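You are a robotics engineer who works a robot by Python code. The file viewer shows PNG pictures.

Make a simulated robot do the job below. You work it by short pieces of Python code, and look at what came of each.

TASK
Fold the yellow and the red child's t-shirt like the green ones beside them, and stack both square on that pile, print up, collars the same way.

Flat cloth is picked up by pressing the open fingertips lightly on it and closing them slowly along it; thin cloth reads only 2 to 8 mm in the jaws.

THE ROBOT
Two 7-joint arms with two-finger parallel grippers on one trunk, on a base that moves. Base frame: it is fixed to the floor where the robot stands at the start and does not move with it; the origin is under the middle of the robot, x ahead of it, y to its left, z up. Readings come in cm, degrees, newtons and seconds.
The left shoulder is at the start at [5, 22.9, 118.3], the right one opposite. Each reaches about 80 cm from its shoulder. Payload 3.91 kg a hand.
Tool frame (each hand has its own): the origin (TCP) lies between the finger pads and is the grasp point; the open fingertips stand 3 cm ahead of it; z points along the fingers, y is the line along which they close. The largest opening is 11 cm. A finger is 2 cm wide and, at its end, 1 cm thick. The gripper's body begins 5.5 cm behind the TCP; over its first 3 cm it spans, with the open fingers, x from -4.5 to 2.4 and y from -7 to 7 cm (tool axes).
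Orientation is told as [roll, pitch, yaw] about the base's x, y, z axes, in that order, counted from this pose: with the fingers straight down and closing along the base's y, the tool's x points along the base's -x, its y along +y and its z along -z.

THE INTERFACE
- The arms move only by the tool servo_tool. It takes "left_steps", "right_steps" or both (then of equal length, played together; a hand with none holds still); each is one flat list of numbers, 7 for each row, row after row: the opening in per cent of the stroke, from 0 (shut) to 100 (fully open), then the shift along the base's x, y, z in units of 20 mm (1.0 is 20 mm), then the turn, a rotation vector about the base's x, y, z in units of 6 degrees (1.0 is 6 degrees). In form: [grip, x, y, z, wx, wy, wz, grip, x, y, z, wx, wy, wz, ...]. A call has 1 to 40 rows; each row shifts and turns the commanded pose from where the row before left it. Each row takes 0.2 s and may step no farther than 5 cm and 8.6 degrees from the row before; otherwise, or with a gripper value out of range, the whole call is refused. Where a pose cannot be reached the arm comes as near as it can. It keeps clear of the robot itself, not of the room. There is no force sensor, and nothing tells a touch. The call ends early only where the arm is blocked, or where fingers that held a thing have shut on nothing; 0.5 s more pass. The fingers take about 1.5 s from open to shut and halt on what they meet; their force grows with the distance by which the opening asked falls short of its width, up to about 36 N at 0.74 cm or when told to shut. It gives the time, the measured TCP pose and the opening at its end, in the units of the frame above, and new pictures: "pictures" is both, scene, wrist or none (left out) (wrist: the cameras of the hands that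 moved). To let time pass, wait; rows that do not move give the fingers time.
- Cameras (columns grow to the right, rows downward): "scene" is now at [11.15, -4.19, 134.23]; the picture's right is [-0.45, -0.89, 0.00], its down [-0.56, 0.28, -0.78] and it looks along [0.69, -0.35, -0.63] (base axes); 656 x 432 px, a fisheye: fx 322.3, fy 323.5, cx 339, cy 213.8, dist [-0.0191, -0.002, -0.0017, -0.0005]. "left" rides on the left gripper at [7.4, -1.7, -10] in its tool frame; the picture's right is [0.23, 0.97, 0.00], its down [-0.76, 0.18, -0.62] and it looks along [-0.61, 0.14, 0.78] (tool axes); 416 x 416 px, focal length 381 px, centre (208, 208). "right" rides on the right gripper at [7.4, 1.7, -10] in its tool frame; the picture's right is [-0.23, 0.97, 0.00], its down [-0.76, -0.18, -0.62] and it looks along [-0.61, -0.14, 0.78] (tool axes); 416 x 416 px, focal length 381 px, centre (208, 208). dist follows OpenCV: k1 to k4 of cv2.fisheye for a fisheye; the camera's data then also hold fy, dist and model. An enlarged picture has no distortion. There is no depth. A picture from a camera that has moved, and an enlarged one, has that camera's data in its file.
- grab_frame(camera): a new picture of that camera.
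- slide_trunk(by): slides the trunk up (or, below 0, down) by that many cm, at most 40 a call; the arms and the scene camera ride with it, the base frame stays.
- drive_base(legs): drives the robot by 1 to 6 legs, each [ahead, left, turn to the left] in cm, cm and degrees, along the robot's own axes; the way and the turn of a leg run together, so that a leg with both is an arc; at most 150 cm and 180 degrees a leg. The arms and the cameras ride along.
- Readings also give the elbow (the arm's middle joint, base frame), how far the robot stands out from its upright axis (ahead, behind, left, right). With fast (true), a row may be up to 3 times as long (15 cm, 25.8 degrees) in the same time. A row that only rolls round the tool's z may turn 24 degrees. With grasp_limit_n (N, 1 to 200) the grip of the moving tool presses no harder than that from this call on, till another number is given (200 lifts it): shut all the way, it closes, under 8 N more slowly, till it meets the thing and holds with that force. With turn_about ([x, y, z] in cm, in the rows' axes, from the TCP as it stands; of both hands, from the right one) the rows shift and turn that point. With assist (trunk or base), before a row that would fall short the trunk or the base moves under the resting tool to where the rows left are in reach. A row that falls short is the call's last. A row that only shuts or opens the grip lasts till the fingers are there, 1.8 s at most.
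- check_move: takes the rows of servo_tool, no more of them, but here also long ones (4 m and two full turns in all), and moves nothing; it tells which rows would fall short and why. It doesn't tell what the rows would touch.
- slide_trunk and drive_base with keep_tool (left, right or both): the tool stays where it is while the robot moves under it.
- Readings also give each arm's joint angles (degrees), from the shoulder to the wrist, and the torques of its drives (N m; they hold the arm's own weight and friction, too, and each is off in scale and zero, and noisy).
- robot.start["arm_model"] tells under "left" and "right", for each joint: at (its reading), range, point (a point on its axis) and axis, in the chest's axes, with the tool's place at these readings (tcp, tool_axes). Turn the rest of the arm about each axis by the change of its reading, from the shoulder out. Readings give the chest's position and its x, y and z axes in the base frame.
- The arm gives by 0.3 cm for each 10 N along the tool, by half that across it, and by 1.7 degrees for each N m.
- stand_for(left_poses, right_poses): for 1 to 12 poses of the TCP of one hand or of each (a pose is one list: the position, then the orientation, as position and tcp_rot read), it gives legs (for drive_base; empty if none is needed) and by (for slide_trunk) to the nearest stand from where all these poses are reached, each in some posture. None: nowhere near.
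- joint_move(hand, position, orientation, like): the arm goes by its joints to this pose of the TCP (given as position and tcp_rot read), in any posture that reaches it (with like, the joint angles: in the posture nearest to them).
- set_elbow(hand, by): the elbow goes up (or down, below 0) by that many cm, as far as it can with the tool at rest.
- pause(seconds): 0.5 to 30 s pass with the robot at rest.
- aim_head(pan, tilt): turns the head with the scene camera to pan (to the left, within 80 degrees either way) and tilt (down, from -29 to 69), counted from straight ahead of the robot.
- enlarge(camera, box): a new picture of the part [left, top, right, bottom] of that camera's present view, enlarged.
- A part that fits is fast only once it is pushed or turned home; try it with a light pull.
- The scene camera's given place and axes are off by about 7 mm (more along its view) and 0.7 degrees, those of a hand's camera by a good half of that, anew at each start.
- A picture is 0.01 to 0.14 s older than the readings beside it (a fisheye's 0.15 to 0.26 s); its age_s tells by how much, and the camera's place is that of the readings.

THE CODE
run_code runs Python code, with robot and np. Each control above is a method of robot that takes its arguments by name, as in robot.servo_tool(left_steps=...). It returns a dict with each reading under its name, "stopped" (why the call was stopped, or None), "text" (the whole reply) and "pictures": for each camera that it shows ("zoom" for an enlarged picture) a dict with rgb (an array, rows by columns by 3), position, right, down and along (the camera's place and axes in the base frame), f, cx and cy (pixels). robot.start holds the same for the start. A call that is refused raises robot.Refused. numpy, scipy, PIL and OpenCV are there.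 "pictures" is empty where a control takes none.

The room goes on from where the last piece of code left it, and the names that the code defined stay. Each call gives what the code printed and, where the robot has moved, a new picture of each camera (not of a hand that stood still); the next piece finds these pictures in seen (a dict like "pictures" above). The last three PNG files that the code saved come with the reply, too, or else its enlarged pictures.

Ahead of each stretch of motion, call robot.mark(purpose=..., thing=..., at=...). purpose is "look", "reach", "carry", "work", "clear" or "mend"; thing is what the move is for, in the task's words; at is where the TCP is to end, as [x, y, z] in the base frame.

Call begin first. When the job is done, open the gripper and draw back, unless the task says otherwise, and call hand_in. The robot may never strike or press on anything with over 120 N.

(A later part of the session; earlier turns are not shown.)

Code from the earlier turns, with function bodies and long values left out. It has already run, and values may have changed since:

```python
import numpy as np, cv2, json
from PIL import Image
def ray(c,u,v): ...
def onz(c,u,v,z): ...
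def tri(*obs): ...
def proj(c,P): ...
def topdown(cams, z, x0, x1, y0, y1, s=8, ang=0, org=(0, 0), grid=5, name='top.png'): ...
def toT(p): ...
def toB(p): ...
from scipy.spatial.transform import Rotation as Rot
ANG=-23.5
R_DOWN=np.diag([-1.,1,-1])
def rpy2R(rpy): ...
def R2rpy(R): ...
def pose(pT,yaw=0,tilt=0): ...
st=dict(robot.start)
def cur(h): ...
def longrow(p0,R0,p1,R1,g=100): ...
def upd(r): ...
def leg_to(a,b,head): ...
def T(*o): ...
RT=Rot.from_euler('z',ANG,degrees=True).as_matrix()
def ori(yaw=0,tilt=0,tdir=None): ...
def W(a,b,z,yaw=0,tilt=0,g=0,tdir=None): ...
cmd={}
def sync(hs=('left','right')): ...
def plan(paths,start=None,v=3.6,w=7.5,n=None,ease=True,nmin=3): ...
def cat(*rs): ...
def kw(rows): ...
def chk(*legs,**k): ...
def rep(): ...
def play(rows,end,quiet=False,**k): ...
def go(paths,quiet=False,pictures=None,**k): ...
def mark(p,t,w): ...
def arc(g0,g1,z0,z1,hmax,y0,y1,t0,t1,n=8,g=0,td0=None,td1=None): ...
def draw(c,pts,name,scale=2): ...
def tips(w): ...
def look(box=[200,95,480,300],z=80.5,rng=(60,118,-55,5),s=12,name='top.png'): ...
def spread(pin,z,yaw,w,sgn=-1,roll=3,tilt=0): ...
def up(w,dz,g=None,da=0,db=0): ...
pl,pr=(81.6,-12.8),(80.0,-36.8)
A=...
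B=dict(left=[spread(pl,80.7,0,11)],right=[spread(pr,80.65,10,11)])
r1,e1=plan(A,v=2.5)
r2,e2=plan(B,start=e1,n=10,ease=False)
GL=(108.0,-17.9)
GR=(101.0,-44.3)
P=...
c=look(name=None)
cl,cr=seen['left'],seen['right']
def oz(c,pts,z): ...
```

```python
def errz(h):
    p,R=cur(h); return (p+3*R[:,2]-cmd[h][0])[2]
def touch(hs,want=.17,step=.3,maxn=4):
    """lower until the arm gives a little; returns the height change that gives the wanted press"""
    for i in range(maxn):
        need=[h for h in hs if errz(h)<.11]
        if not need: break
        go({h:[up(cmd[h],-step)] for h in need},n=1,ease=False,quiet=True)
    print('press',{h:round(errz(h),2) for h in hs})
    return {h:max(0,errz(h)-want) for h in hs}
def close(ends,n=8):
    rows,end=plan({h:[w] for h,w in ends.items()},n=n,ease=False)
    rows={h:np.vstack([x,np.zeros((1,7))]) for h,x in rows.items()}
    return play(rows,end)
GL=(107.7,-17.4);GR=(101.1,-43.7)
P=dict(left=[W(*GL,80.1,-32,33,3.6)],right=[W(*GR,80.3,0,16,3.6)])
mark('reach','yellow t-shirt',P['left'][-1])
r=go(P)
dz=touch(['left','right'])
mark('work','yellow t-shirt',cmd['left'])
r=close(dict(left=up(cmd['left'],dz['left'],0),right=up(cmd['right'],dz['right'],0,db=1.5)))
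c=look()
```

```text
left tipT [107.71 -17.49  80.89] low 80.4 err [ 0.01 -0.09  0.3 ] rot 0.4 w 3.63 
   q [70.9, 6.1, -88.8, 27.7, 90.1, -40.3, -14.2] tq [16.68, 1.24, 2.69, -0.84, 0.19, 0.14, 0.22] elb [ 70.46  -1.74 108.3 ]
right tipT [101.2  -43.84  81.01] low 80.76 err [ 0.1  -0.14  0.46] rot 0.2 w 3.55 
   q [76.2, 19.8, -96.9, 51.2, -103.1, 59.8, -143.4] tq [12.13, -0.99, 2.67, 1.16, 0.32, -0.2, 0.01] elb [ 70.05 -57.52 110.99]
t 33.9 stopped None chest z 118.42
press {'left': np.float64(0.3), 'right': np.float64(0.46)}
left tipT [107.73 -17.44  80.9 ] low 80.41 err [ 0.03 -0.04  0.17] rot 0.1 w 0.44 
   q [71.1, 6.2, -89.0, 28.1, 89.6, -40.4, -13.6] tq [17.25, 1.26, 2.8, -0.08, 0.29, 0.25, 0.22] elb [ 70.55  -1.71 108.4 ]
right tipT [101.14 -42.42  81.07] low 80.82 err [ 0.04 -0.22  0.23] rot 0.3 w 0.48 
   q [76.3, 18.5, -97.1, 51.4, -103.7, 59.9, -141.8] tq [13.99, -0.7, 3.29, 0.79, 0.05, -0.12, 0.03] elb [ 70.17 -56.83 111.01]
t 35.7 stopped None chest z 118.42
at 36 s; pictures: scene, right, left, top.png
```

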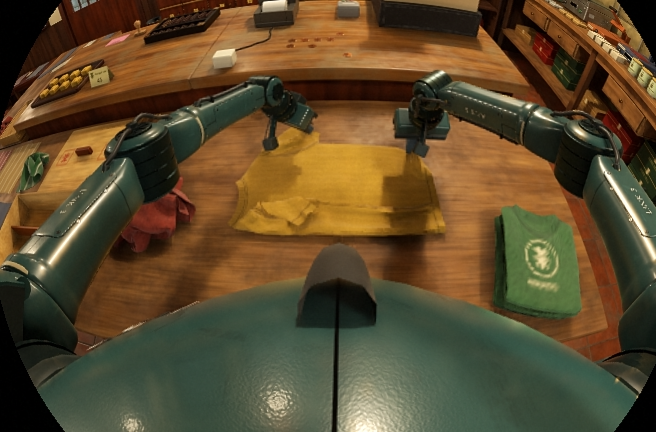

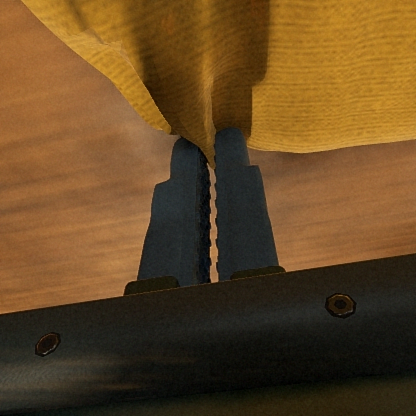

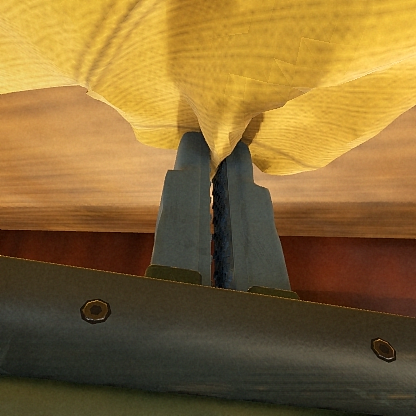

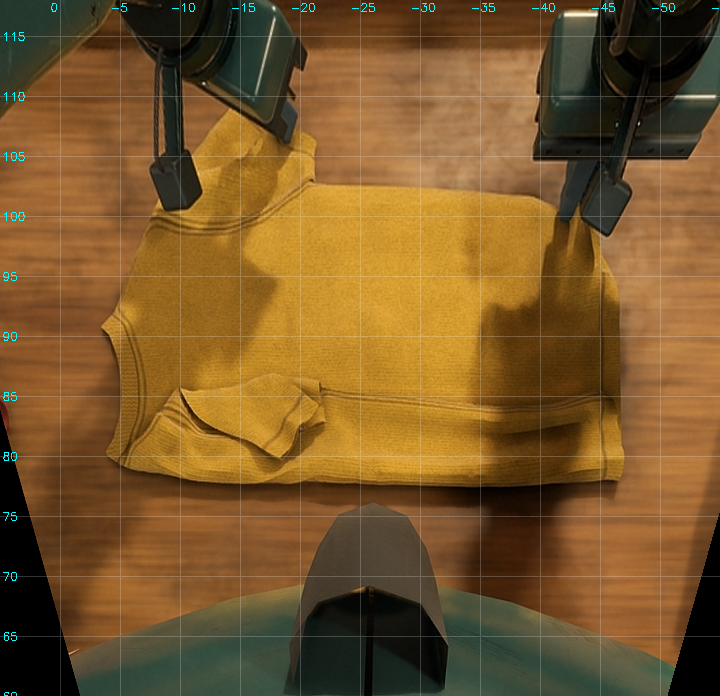

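```python
P=dict(left=[W(106.5,-17,83.5,-28,35),W(103,-16,86.6,-20,40),W(98,-15.3,88,-10,45),W(92.5,-15.2,86.6,0,50)],
       right=[W(100.7,-42.2,82,0,20),W(99.3,-42.2,83.5,0,29),W(97,-42.2,84,0,38),W(94.3,-42.2,83.2,0,46)])
chk(P)
mark('work','yellow t-shirt',P['left'][-1])
r=go(P,v=2.4,w=6)
c=look()
```

```text
every row is in reach
left tipT [ 92.56 -15.17  87.45] low 86.76 err [0.06 0.03 0.16] rot 0.2 w 0.44 
   q [74.3, 33.2, -102.2, 105.3, 18.5, -69.2, 94.1] tq [13.56, 2.17, 6.26, 0.76, -0.55, -0.11, 0.21] elb [ 66.98  12.22 110.51]
right tipT [ 94.23 -42.33  83.89] low 83.24 err [-0.07 -0.13  0.04] rot 0.3 w 0.48 
   q [74.1, 38.7, -104.5, 99.6, -157.9, 58.4, -90.1] tq [11.93, 0.42, 5.01, 1.39, -0.55, 0.04, -0.08] elb [ 65.46 -66.73 110.79]
t 38.4 stopped None chest z 118.2
at 38 s; pictures: scene, right, left, top.png
```

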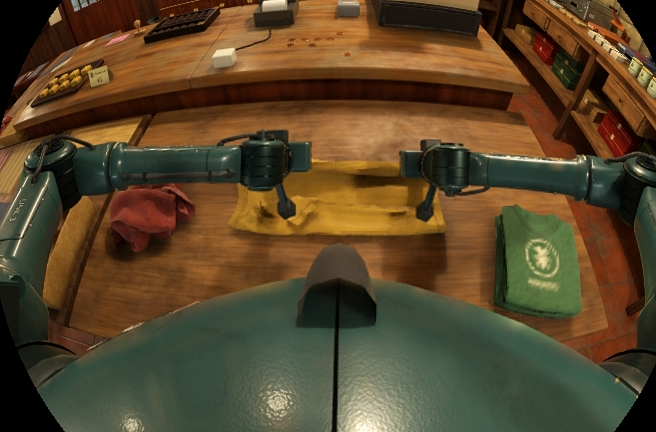

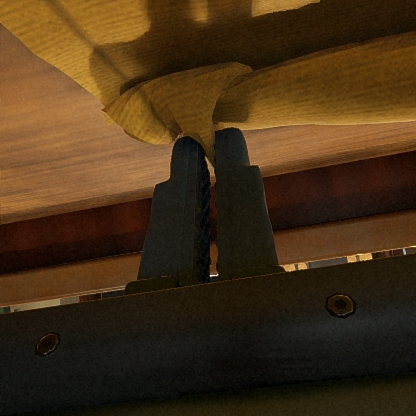

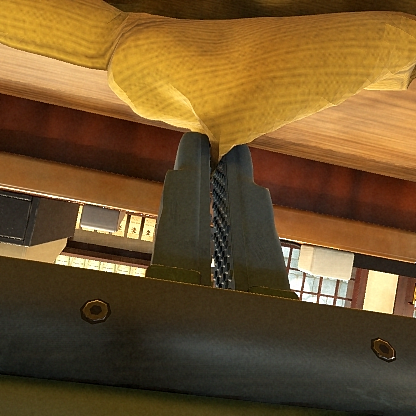

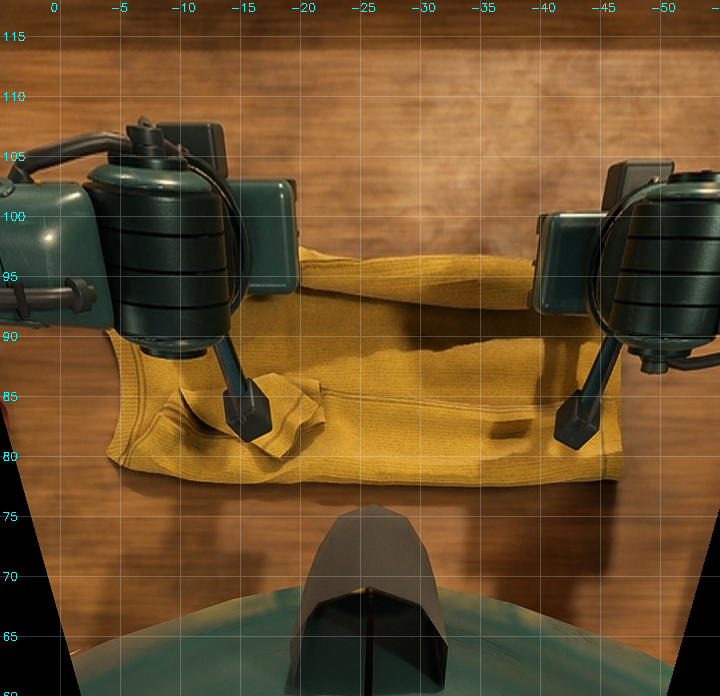

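```python
cl,cr=seen['left'],seen['right']
c1=robot.enlarge(camera='scene',box=[290,120,420,230])['pictures']['zoom']
def rayT(c,u,v):
    p,d=ray(c,u,v); return toT(p),toT(d)
for cc,pts in [(cl,[(110,62),(0,40),(0,0),(100,0)]),(cr,[(415,112),(415,35),(330,125),(330,55),(104,110)])]:
    for u,v in pts:
        p,d=rayT(cc,u,v); print((u,v),[ (p+d*(a-p[0])/d[0]) for a in (88,91,94,97)])
print(toT(c1['position']))
```

```text
(110, 62) [array([ 88.  , -18.64,  86.56]), array([ 91.  , -19.16,  85.48]), array([ 94.  , -19.68,  84.39]), array([ 97.  , -20.21,  83.3 ])]
(0, 40) [array([ 88.  , -21.37,  86.65]), array([ 91.  , -22.7 ,  85.59]), array([ 94.  , -24.02,  84.53]), array([ 97.  , -25.35,  83.47])]
(0, 0) [array([ 88.  , -21.56,  85.65]), array([ 91.  , -22.94,  84.3 ]), array([ 94.  , -24.32,  82.94]), array([ 97.  , -25.7 ,  81.59])]
(100, 0) [array([ 88.  , -19.18,  85.02]), array([ 91.  , -19.87,  83.47]), array([ 94.  , -20.55,  81.93]), array([ 97.  , -21.23,  80.39])]
(415, 112) [array([ 88.  , -37.23,  85.57]), array([ 91.  , -36.01,  84.8 ]), array([ 94.  , -34.79,  84.03]), array([ 97.  , -33.57,  83.26])]
(415, 35) [array([ 88.  , -36.89,  83.95]), array([ 91.  , -35.55,  82.59]), array([ 94.  , -34.2 ,  81.23]), array([ 97.  , -32.86,  79.87])]
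(330, 125) [array([ 88.  , -38.94,  85.48]), array([ 91.  , -38.34,  84.68]), array([ 94.  , -37.73,  83.87]), array([ 97.  , -37.13,  83.07])]
(330, 55) [array([ 88.  , -38.64,  83.96]), array([ 91.  , -37.94,  82.6 ]), array([ 94.  , -37.23,  81.25]), array([ 97.  , -36.52,  79.89])]
(104, 110) [array([ 88.  , -43.9 ,  84.03]), array([ 91. , -45.1,  82.7]), array([ 94.  , -46.3 ,  81.37]), array([ 97.  , -47.5 ,  80.04])]
[ 46.71 -25.98 131.74]
at 39 s; pictures: 080_zoom.png
```

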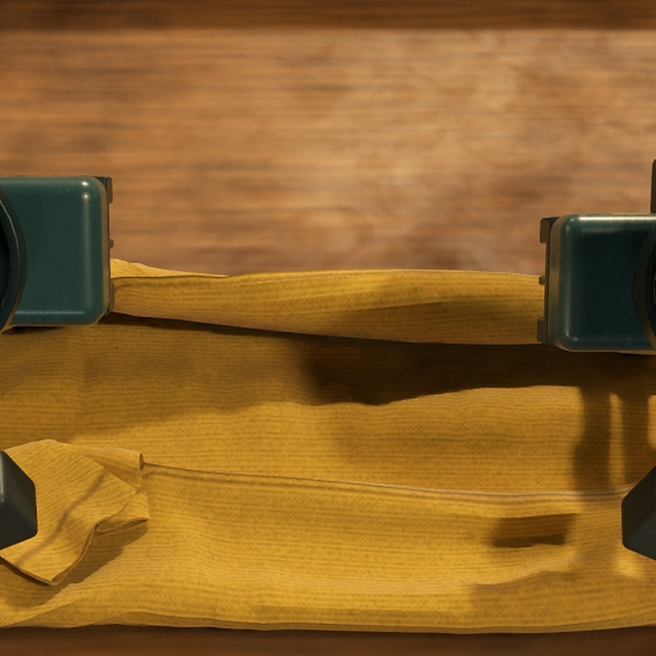

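```python
P=dict(left=[W(92,-15.4,86.3,0,52,0),W(90.5,-15.8,86,0,52,3),W(86,-14.5,89,0,42,4)],right=[W(93.8,-42.3,83.4,0,50,0),W(92.3,-43.2,83.4,0,50,3),W(88,-44.5,86.5,0,40,4)])
mark('clear','yellow t-shirt',P['left'][-1])
r=go(P,v=2.2,w=6)
c=look()
```

```text
left tipT [ 85.98 -14.51  89.76] low 89.16 err [-0.02 -0.01  0.16] rot 0.2 w 4.03 
   q [78.3, 38.1, -101.2, 119.1, 29.7, -77.2, 93.1] tq [13.02, 1.54, 6.19, 0.25, -0.51, -0.06, 0.26] elb [ 66.11  14.46 112.59]
right tipT [ 87.97 -44.59  87.23] low 86.65 err [-0.03 -0.09  0.15] rot 0.3 w 4.03 
   q [100.2, 40.6, -131.0, 115.6, -147.3, 55.1, -76.1] tq [10.94, -0.82, 4.05, 0.26, -0.46, 0.1, -0.04] elb [ 65.49 -67.91 121.18]
t 40.6 stopped None chest z 118.12
at 41 s; pictures: scene, right, left, top.png
```

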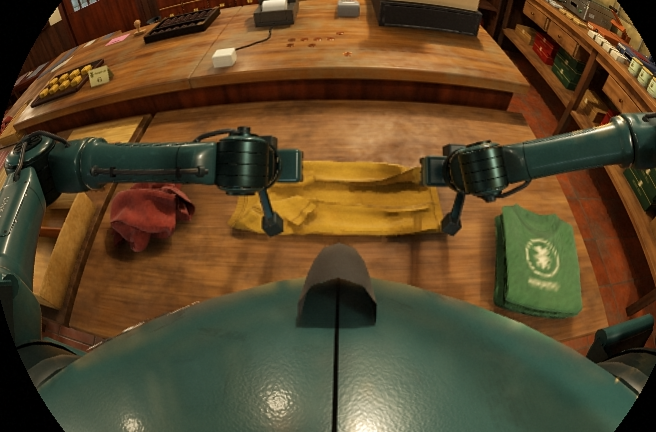

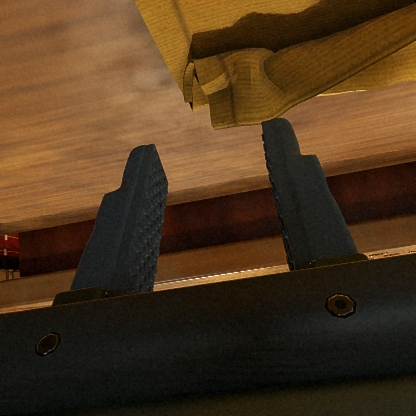

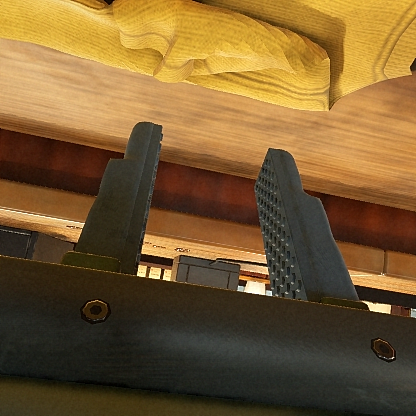

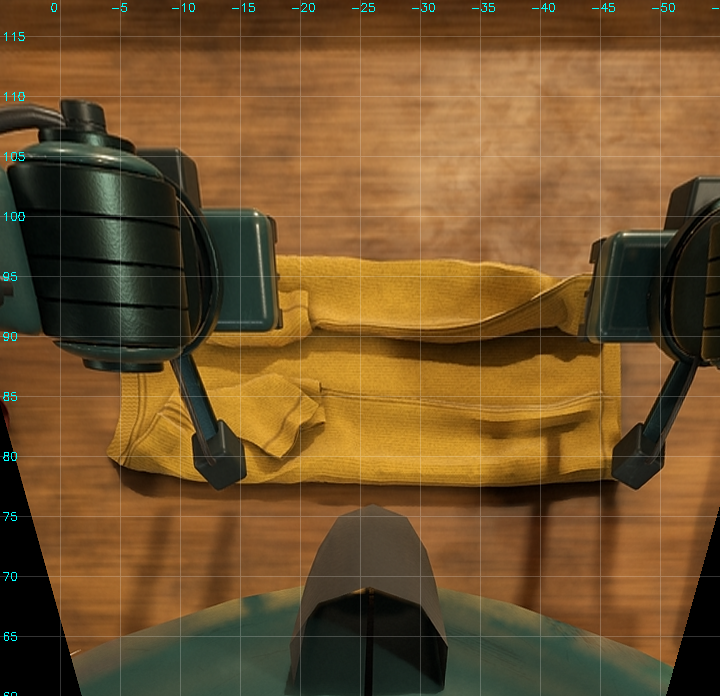

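```python
cl,cr=seen['left'],seen['right']
a=topdown([cl],81.5,83,101,-27,0,s=26,ang=ANG,name=None,grid=2)
b=topdown([cr],81.5,83,101,-52,-30,s=26,ang=ANG,name=None,grid=2)
Image.fromarray(np.hstack([a,b])).save('w.png')
c1=robot.enlarge(camera='left',box=[60,0,400,160])['pictures']['zoom']
Image.fromarray(c1['rgb']).save('w2.png')
```

```text
at 41 s; pictures: w.png, w2.png
```

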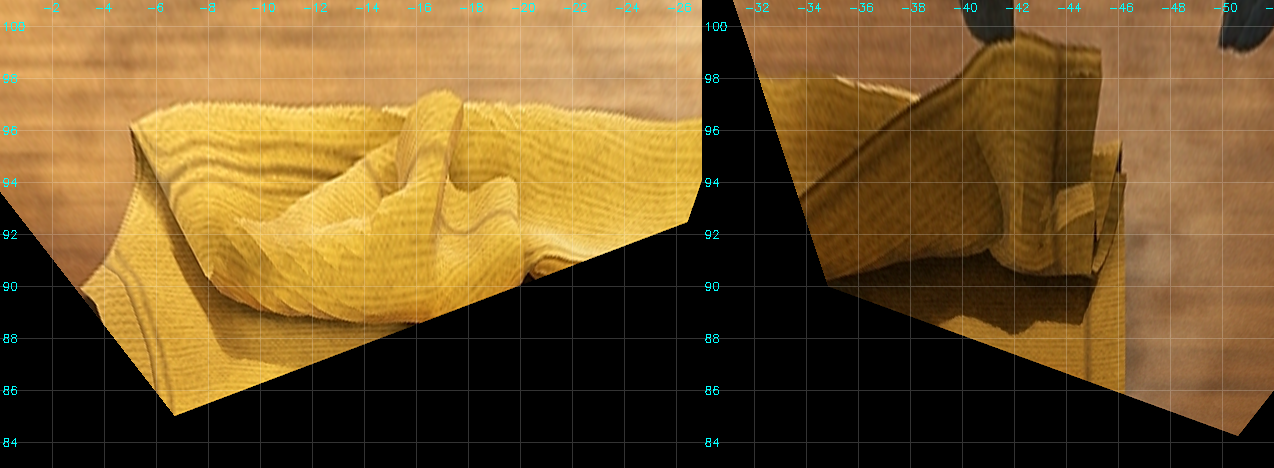

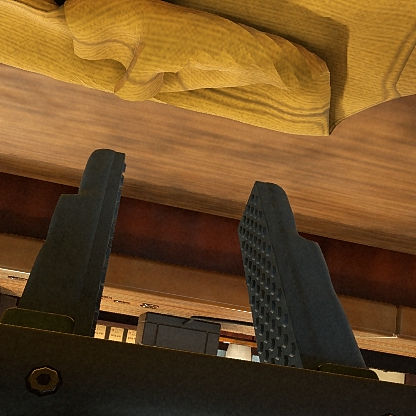

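```python
pl,pr=(91.5,-11.3),(94.4,-36.3)
sl=lambda w:spread(pl,80.55,0,w,roll=3.5); sr=lambda w:spread(pr,80.75,-42,w,roll=3)
A=dict(left=[up(spread(pl,80.55,0,.8,tilt=8),5.5,da=-.5),sl(.8)],right=[up(spread(pr,80.75,-38,.8,tilt=5),5.5,da=.3),sr(.8)])
B=dict(left=[sl(11)],right=[sr(11)])
chk(A,B)
mark('mend','yellow t-shirt',B['left'][-1])
r1,e1=plan(A,v=2.5); r2,e2=plan(B,start=e1,n=10,ease=False)
r=play(cat(r1,r2),e2)
c=look()
```

```text
every row is in reach
left tipT [ 91.56 -16.78  81.01] low 81.01 err [0.06 0.01 0.1 ] rot 0.2 w 10.99 
   q [75.3, 17.6, -94.0, 62.9, 83.5, -73.8, 46.3] tq [16.5, 1.63, 5.34, 0.08, 0.34, 0.17, 0.26] elb [ 70.28   4.38 110.39]
right tipT [ 90.69 -40.45  81.26] low 81.26 err [-0.03 -0.07  0.2 ] rot 0.3 w 10.99 
   q [85.2, 20.4, -111.9, 66.2, -84.6, 69.4, -92.3] tq [14.08, 0.72, 3.81, -0.03, -0.02, 0.26, 0.02] elb [ 70.66 -57.94 114.92]
t 45.5 stopped None chest z 118.17
at 45 s; pictures: scene, right, left, top.png
```

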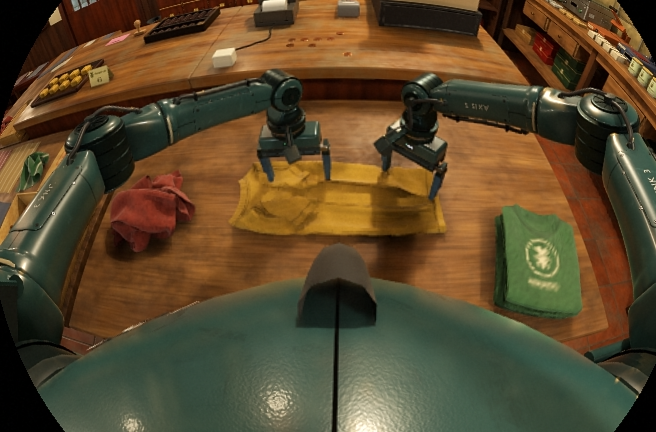

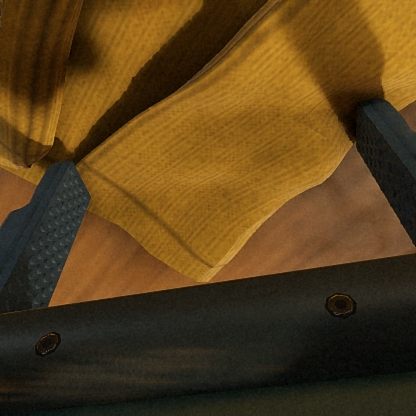

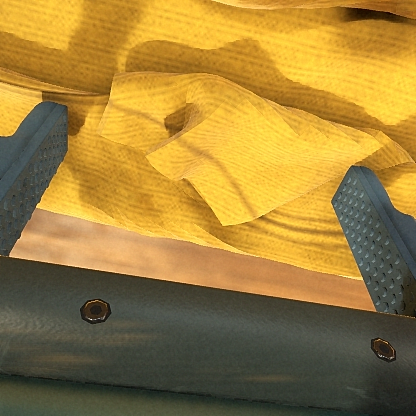

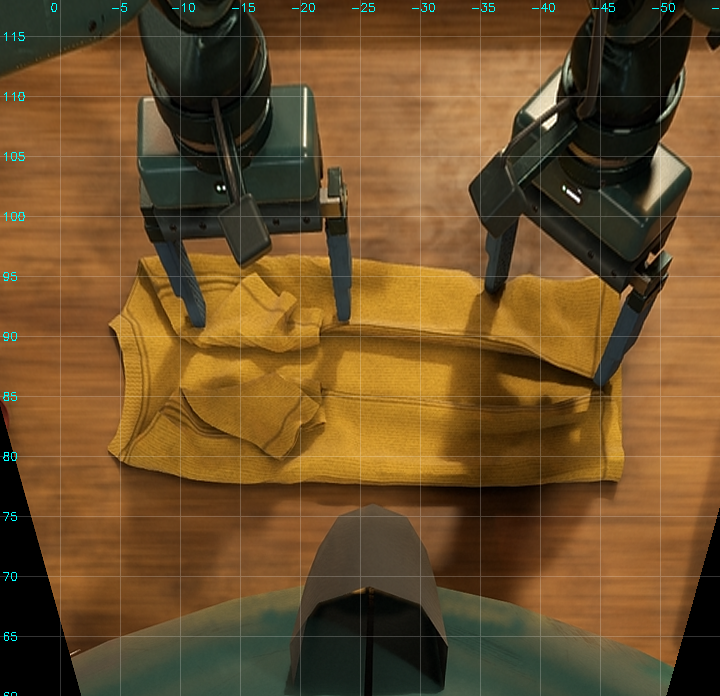

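```python
def ori2(yaw=0,tilt=0,lean=0,head=0):
    """yaw about the fingers; tilt: fingers toward +a; lean: fingers toward +b; all turned by head"""
    return RT@(Rot.from_euler('z',head,degrees=True)*Rot.from_euler('x',lean,degrees=True)*Rot.from_euler('y',-tilt,degrees=True)*Rot.from_euler('z',yaw,degrees=True)).as_matrix()@R_DOWN
def V(a,b,z,yaw=0,tilt=0,lean=0,g=0,head=0):
    R=ori2(yaw,tilt,lean,head)
    return (toB([a,b,z+0.9*abs(R[2,0])]),R,g)
P=dict(left=[up(cmd['left'],4),V(91.5,-14,93,-45,5,0,7),V(91.5,-14,100,-95,10,0,4.5)],right=[up(cmd['right'],4),V(88,-44,93,-35,5,0,7),V(85,-49,100,-25,10,0,4)])
chk(P)
mark('clear','yellow t-shirt',P['left'][-1])
r=go(P)
c=look()
q=np.array(st['right_joint angles']); like=[75,40,-100,105,40,-65,85]
tg=V(80.5,-46,100,0,36,6,4)
mark('reach','yellow t-shirt',tg)
try:
    r=upd(robot.joint_move(hand='right',position=[float(x) for x in tg[0]-3*tg[1][:,2]],orientation=[float(x) for x in R2rpy(tg[1])],like=like)); cmd['right']=tg; rep()
except robot.Refused as ex: print(ex)
```

```text
every row is in reach
left tipT [ 91.59 -14.03 100.15] low 100.14 err [ 0.09 -0.03  0.14] rot 0.2 w 4.62 
   q [95.9, 28.0, -91.9, 83.8, 86.9, -85.7, -39.0] tq [15.72, 0.94, 6.71, -1.4, 0.15, -0.01, 0.18] elb [ 69.25   9.73 120.91]
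right tipT [ 85.01 -49.09 100.26] low 100.11 err [ 0.01 -0.09  0.12] rot 0.4 w 4.11 
   q [109.7, 50.4, -108.3, 105.3, -86.9, 77.8, -101.2] tq [11.28, -2.3, 5.19, -0.94, -0.13, 0.0, 0.02] elb [ 61.32 -71.61 124.69]
t 49.1 stopped None chest z 118.11
left tipT [ 91.59 -14.05 100.11] low 100.1 err [ 0.09 -0.05  0.1 ] rot 0.2 w 4.62 
   q [95.6, 28.0, -92.1, 83.8, 86.7, -85.4, -38.9] tq [16.19, 1.26, 6.56, -1.27, 0.02, 0.09, 0.23] elb [ 69.27   9.73 120.99]
right tipT [ 80.53 -46.07 100.59] low 100.06 err [ 0.03 -0.07  0.06] rot 0.1 w 4.11 
   q [71.8, 62.7, -70.3, 136.2, 54.2, -81.6, 73.6] tq [8.72, 1.74, 4.43, 0.61, -0.52, 0.39, -0.06] elb [ 56.41 -75.59 114.01]
t 53.4 stopped None chest z 118.38
at 53 s; pictures: scene, right, left, top.png
```

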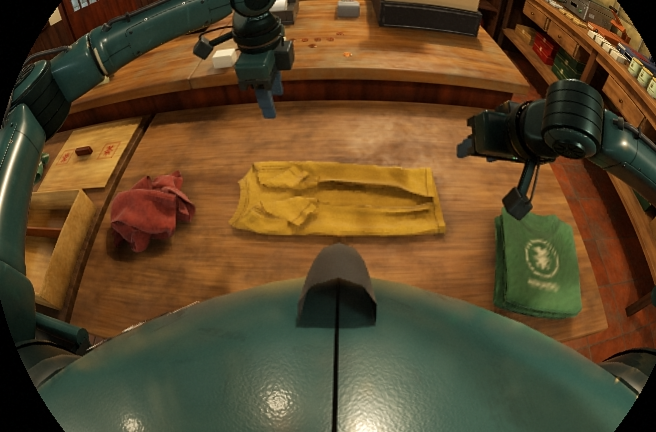

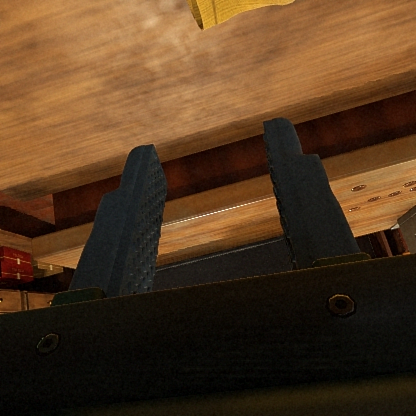

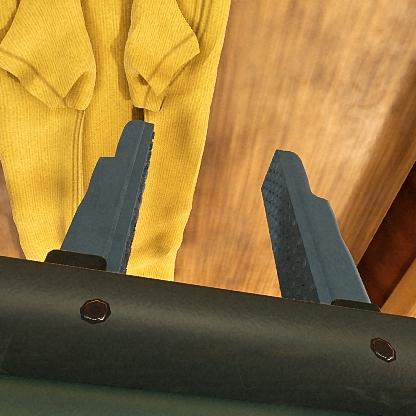

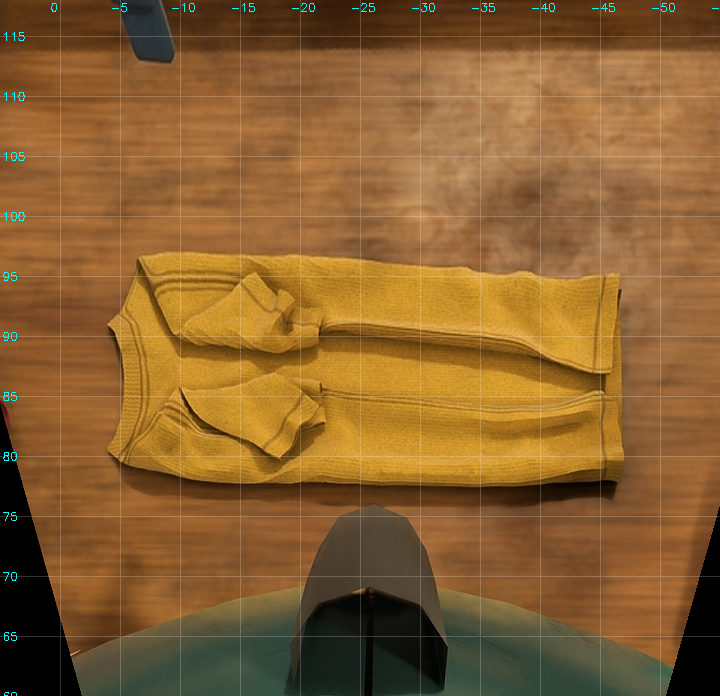

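```python
mark('reach','yellow t-shirt',up(cmd['right'],-11))
r=upd(robot.slide_trunk(by=-11))
for h in cmd: cmd[h]=up(cmd[h],-11)
rep()
def fold_arc(a0,a1,b0,b1,z0,z1,h,yaw,tilt,l0,l1,n=8):
    out=[]
    for i in range(1,n+1):
        th=np.pi*i/n; s=(1-np.cos(th))/2
        out.append(V(a0+(a1-a0)*s,b0+(b1-b0)*s,z0+(z1-z0)*s+h*np.sin(th),yaw,tilt,l0+(l1-l0)*i/n))
    return out
for tl,tr in [(28,36),(25,38),(32,36)]:
    ap=dict(left=[V(92.5,-30,87,-145,20,3,4),V(92.6,-44.5,83,-180,tl,6,4),V(92.6,-44.5,80.3,-180,tl,6,4)],right=[V(80.5,-45.5,86,0,tr,6,4),V(80.7,-45,83,0,tr,6,4),V(80.7,-45,80.5,0,tr,6,4)])
    fo=dict(left=fold_arc(92.6,93.2,-43,-9,80.3,83,13,-180,tl,6,-35),right=fold_arc(80.7,81.3,-43.5,-9.5,80.5,83,13,0,tr,6,-35))
    chk(ap,fo)
```

```text
left tipT [ 91.56 -14.06  89.15] low 89.14 err [ 0.06 -0.06  0.14] rot 0.2 w 4.62 
   q [95.7, 28.0, -92.0, 83.9, 86.8, -85.5, -38.8] tq [15.8, 1.03, 6.33, -1.28, -0.05, 0.17, 0.25] elb [ 69.27   9.73 110.01]
right tipT [ 80.54 -46.01  89.66] low 89.13 err [ 0.04 -0.01  0.13] rot 0.3 w 4.11 
   q [70.9, 62.3, -69.0, 136.2, 54.1, -82.2, 73.2] tq [7.84, 2.66, 4.17, 0.81, -0.67, 0.46, 0.05] elb [ 56.46 -75.45 102.69]
t 55.2 stopped None chest z 107.29
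left hand would fall short: row 2, 3, 4 (row 2: joint 2 at its end (1 is at the shoulder); short by 2.9 cm and 7.0 degrees; another posture of the arm reaches the last pose; with assist the robot looks for a place from which the rows are in reach)
right hand would fall short: row 10, 11 (row 10: joint 2, 6 at its end (1 is at the shoulder); short by 2.9 cm and 3.0 degrees; no clear posture reaches the last pose from here; it does with the base 0.0 cm ahead and 10.0 to the left; it does with the tool turned by [26.0, 0.0, 14.0] degrees about the base axes; with assist the robot looks for a place from which the rows are in reach)
left hand would fall short: row 2, 3, 4 (row 2: joint 2 at its end (1 is at the shoulder); short by 3.4 cm and 8.0 degrees; another posture of the arm reaches the last pose; with assist the robot looks for a place from which the rows are in reach)
right hand would fall short: row 10, 11 (row 10: joint 2, 6 at its end (1 is at the shoulder); short by 2.7 cm and 2.0 degrees; no clear posture reaches the last pose from here; it does with the base 0.0 cm ahead and 10.0 to the left; it does with the tool turned by [26.0, 0.0, 15.0] degrees about the base axes; with assist the robot looks for a place from which the rows are in reach)
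left hand would fall short: row 2, 3 (row 2: joint 2 at its end (1 is at the shoulder); short by 2.3 cm and 6.0 degrees; another posture of the arm reaches the last pose; with assist the robot looks for a place from which the rows are in reach)
right hand would fall short: row 10, 11 (row 10: joint 2, 6 at its end (1 is at the shoulder); short by 2.9 cm and 3.0 degrees; no clear posture reaches the last pose from here; it does with the base 0.0 cm ahead and 10.0 to the left; it does with the tool turned by [26.0, 0.0, 14.0] degrees about the base axes; with assist the robot looks for a place from which the rows are in reach)
at 55 s; pictures: scene, right, left
```

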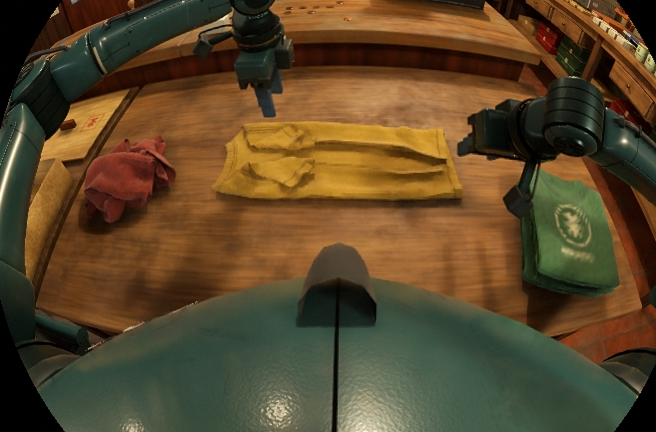

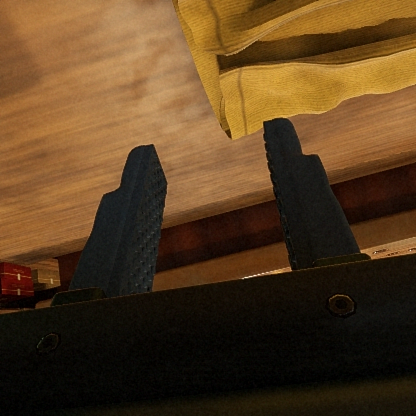

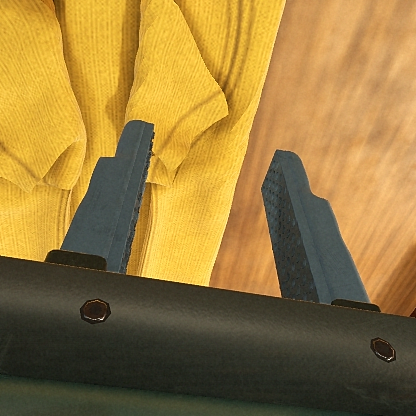

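```python
def drive(a,b,head=None,**k):
    head=ANG if head is None else head
    r=upd(robot.drive_base(legs=[leg_to(a,b,head)],**k)); sync()
    print('base',toT(st['robot x, y, heading'][:2]),st['robot x, y, heading'][2],r['stopped'])
    return r
mark('reach','yellow t-shirt',V(92.6,-44.5,83,-180,30,6,4))
drive(35.8,-33.5)
TL,TR=29,36
ap=dict(left=[V(92.3,-34,87,-145,22,3,4),V(92.4,-44.3,82.6,-180,TL,6,3.8)],right=[V(80.7,-48,86,0,TR,6,4),V(80.7,-45,82.6,0,TR,6,3.8)])
dn=dict(left=[V(92.4,-44.3,80.2,-180,TL,6,3.8),V(92.4,-42,85,-180,TL,6,0),V(92.4,-34,92,-180,TL,-10,0)],right=[V(80.7,-45,80.3,0,TR,6,3.8),V(80.7,-42,85,0,TR,6,0),V(80.7,-34,92,0,TR,-10,0)])
chk(ap,dn)
```

```text
base [ 36.03 -33.08] -23.7 None
every row is in reach
at 57 s; pictures: scene, right, left
```

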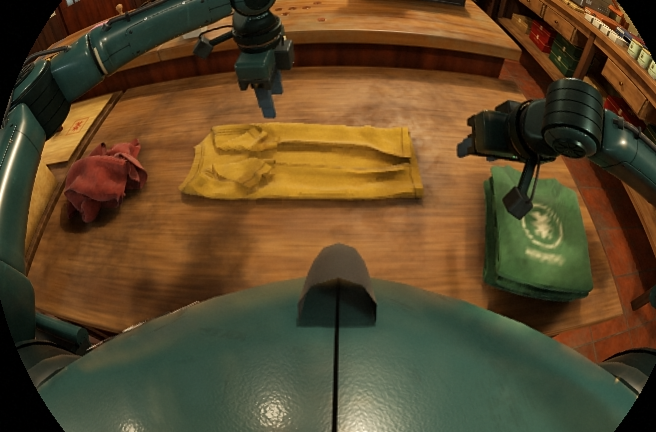

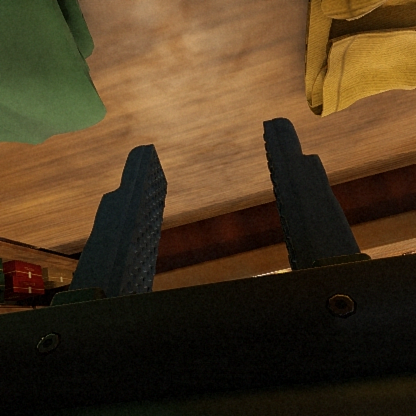

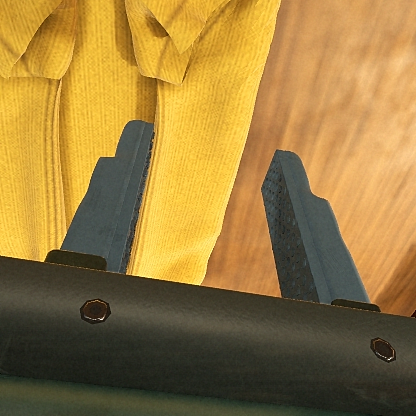

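```python
r=go(ap)
c=look(box=[150,80,450,300],name='top.png')
```

```text
left tipT [ 92.42 -44.26  83.11] low 82.68 err [0.02 0.04 0.08] rot 0.3 w 3.74 
   q [93.0, -13.3, -105.2, 60.2, 70.1, -76.1, -102.3] tq [15.82, 1.62, 5.08, -1.77, -0.23, 0.07, 0.26] elb [ 70.88 -19.03 108.3 ]
right tipT [ 80.72 -45.    83.07] low 82.55 err [ 0.02 -0.   -0.05] rot 0.1 w 3.81 
   q [64.3, 44.8, -77.1, 131.0, 37.8, -87.1, 83.3] tq [9.87, 0.79, 4.58, 2.04, -0.56, 0.13, 0.04] elb [ 62.25 -76.22  97.5 ]
t 60.0 stopped None chest z 107.22
at 60 s; pictures: scene, right, left, top.png
```

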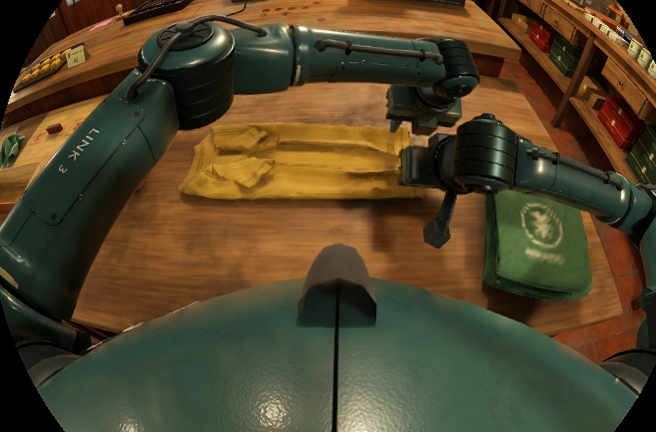

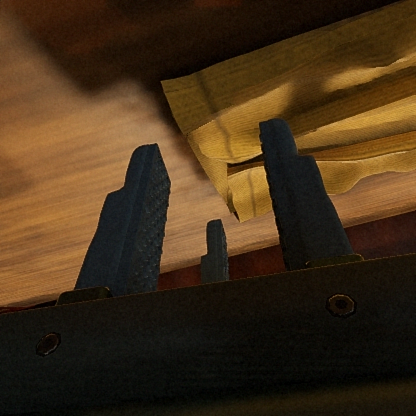

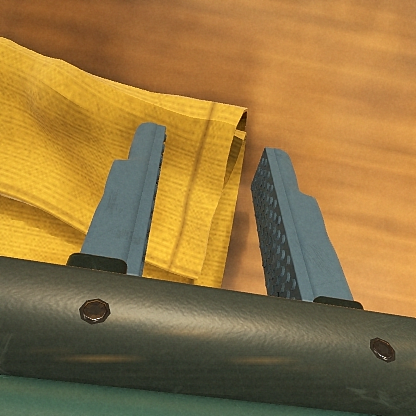

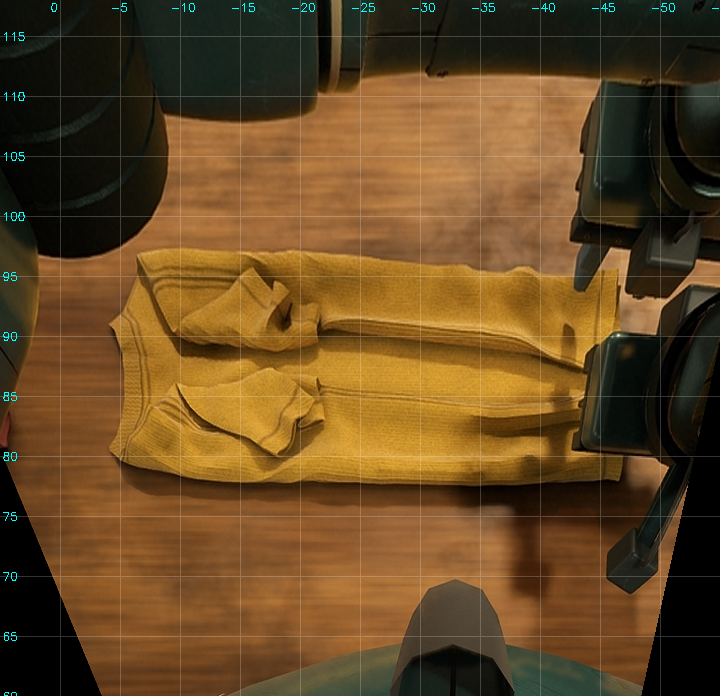

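```python
cl,cr=seen['left'],seen['right']
print(oz(cl,[(247,107),(245,132),(222,285)],80.4)); print(oz(cl,[(236,124),(198,283),(150,93)],81.2))
print(oz(cr,[(161,82),(184,130),(240,221)],80.9)); print(oz(cr,[(161,82),(184,130),(228,163)],81.4))
```

```text
[[ 94.65 -45.59  80.4 ]
 [ 93.54 -45.75  80.4 ]
 [ 86.14 -46.22  80.4 ]]
[[ 93.75 -45.22  81.2 ]
 [ 86.29 -45.01  81.2 ]
 [ 94.28 -41.3   81.2 ]]
[[ 78.58 -45.9   80.9 ]
 [ 82.36 -46.    80.9 ]
 [101.76 -45.44  80.9 ]]
[[ 77.9  -45.79  81.4 ]
 [ 81.46 -45.88  81.4 ]
 [ 86.33 -44.61  81.4 ]]
at 60 s; pictures: none, as the robot has not moved
```

```python
P=dict(left=[V(92.2,-44.5,80.25,-180,TL,5,3.8)],right=[V(80.8,-44.6,80.45,0,TR,5,3.8)])
mark('reach','yellow t-shirt',P['left'][-1])
r=go(P)
dz=touch(['left','right'],want=.15)
mark('work','yellow t-shirt',cmd['left'])
r=close(dict(left=up(cmd['left'],dz['left']+.05,0,db=1.6),right=up(cmd['right'],dz['right']+.05,0,db=1.6)))
c=look(box=[150,80,450,300])
```

```text
left tipT [ 92.19 -44.48  80.85] low 80.42 err [-0.01  0.02  0.17] rot 0.4 w 3.74 
   q [90.4, -13.4, -106.5, 60.1, 68.2, -73.8, -100.6] tq [14.51, 0.66, 4.56, -1.39, -0.08, 0.06, 0.29] elb [ 70.86 -19.02 106.99]
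right tipT [ 80.85 -44.63  81.2 ] low 80.67 err [ 0.05 -0.03  0.22] rot 0.4 w 3.81 
   q [63.0, 43.7, -80.0, 129.4, 34.0, -85.7, 84.3] tq [7.1, 1.49, 2.73, 2.31, 0.07, 0.32, -0.03] elb [ 62.26 -75.76  96.9 ]
t 61.0 stopped None chest z 107.32
press {'left': np.float64(0.17), 'right': np.float64(0.22)}
left tipT [ 92.14 -43.09  80.94] low 80.5 err [-0.06 -0.19  0.19] rot 0.3 w 0.52 
   q [91.0, -10.1, -106.4, 64.5, 67.7, -73.6, -99.7] tq [14.95, 2.38, 4.58, -1.5, -0.11, -0.14, 0.23] elb [ 71.31 -17.31 107.3 ]
right tipT [ 80.84 -43.05  81.33] low 80.79 err [ 0.04 -0.05  0.23] rot 0.5 w 0.59 
   q [63.2, 40.1, -80.2, 128.4, 33.3, -88.3, 85.6] tq [8.33, 0.23, 2.91, 2.13, 0.05, 0.29, 0.03] elb [ 63.48 -74.26  96.41]
t 62.9 stopped None chest z 107.3
at 63 s; pictures: scene, right, left, top.png
```

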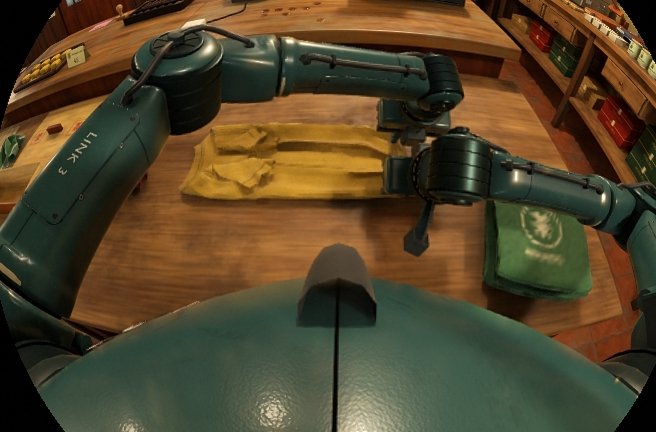

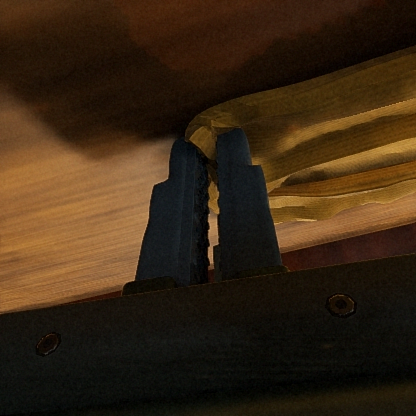

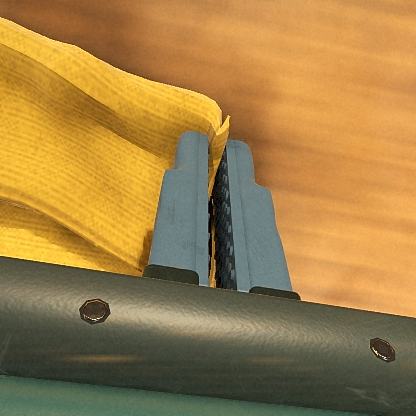

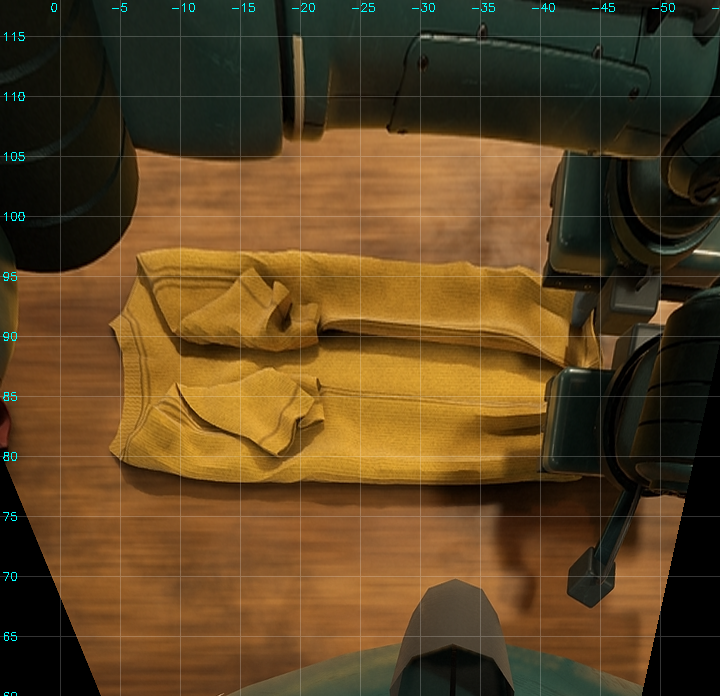

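```python
aL,aR=92.3,80.9
P=dict(left=[V(aL,-42.3,83.5,-180,TL,2),V(aL,-39.5,88,-180,TL,-4),V(aL+.2,-33.5,92,-180,TL,-13)],right=[V(aR,-42.3,83.7,0,TR,2),V(aR,-39.5,88.2,0,TR,-4),V(aR+.2,-33.5,92.2,0,TR,-13)])
mark('work','yellow t-shirt',V(93,-9,83.5,-180,TL,-35))
r=go(P,v=2.8)
c=look(box=[150,60,450,300])
```

```text
left tipT [ 92.52 -33.47  92.5 ] low 92.07 err [0.02 0.03 0.07] rot 0.3 w 0.52 
   q [100.5, 19.9, -96.2, 91.9, 74.8, -67.6, -99.7] tq [16.33, 1.19, 7.22, -2.14, -0.19, 0.2, 0.21] elb [ 70.59  -1.36 112.52]
right tipT [ 81.08 -33.51  92.7 ] low 92.19 err [-0.02 -0.01 -0.01] rot 0.2 w 0.33 
   q [97.1, 10.3, -91.0, 111.2, 62.3, -104.6, 92.2] tq [11.56, 0.93, 5.41, 0.01, -0.59, -0.29, -0.12] elb [ 71.63 -59.38 111.  ]
t 65.0 stopped None chest z 107.23
at 65 s; pictures: scene, right, left, top.png
```

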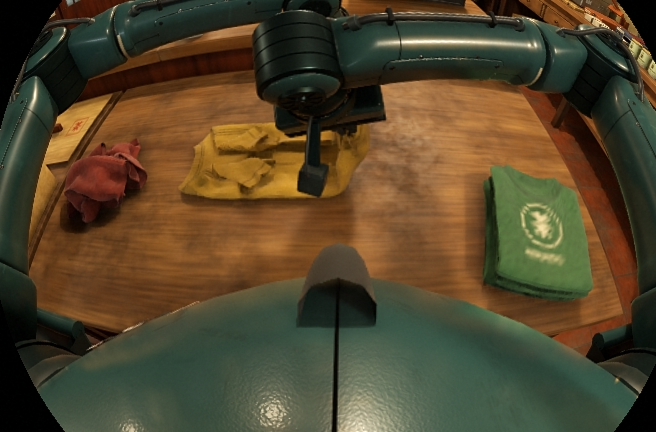

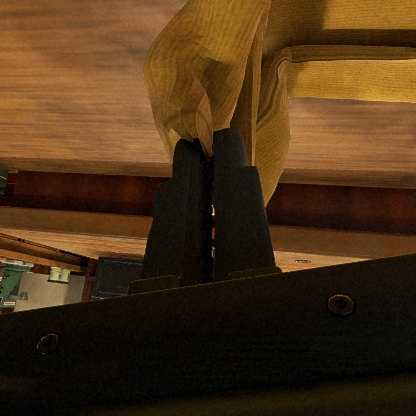

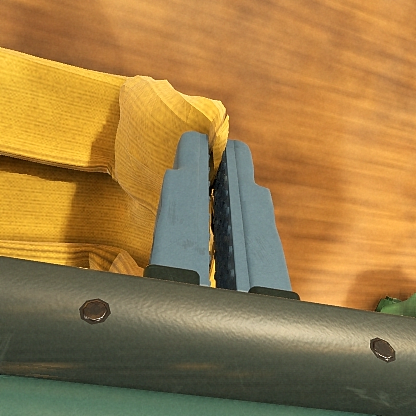

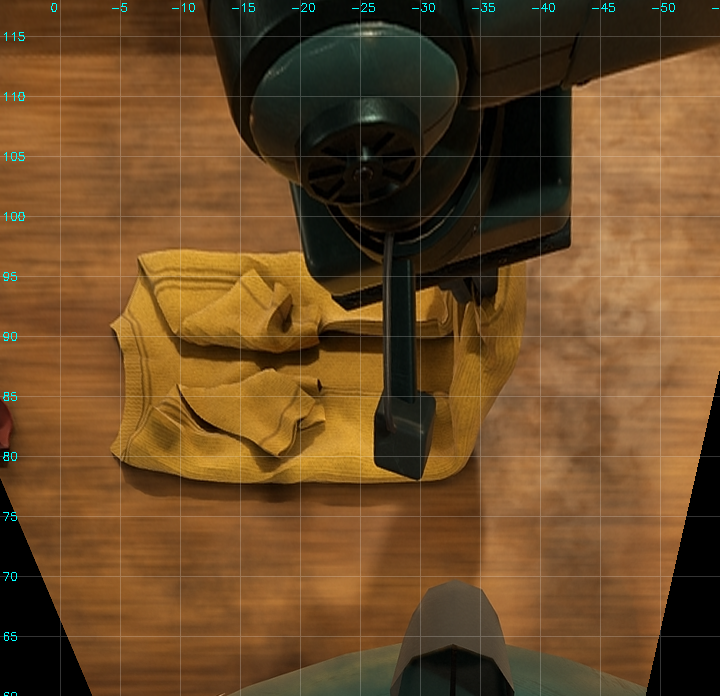

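```python
def bright(c,name,g=.55):
    im=(255*(c['rgb']/255.)**g).astype(np.uint8); Image.fromarray(cv2.resize(im,None,fx=1.6,fy=1.6,interpolation=cv2.INTER_CUBIC)).save(name)
c1=robot.enlarge(camera='right',box=[110,0,330,220])['pictures']['zoom']; bright(c1,'w.png')
c2=robot.enlarge(camera='scene',box=[290,110,390,210])['pictures']['zoom']; bright(c2,'w2.png')
```

```text
at 65 s; pictures: w.png, w2.png
```

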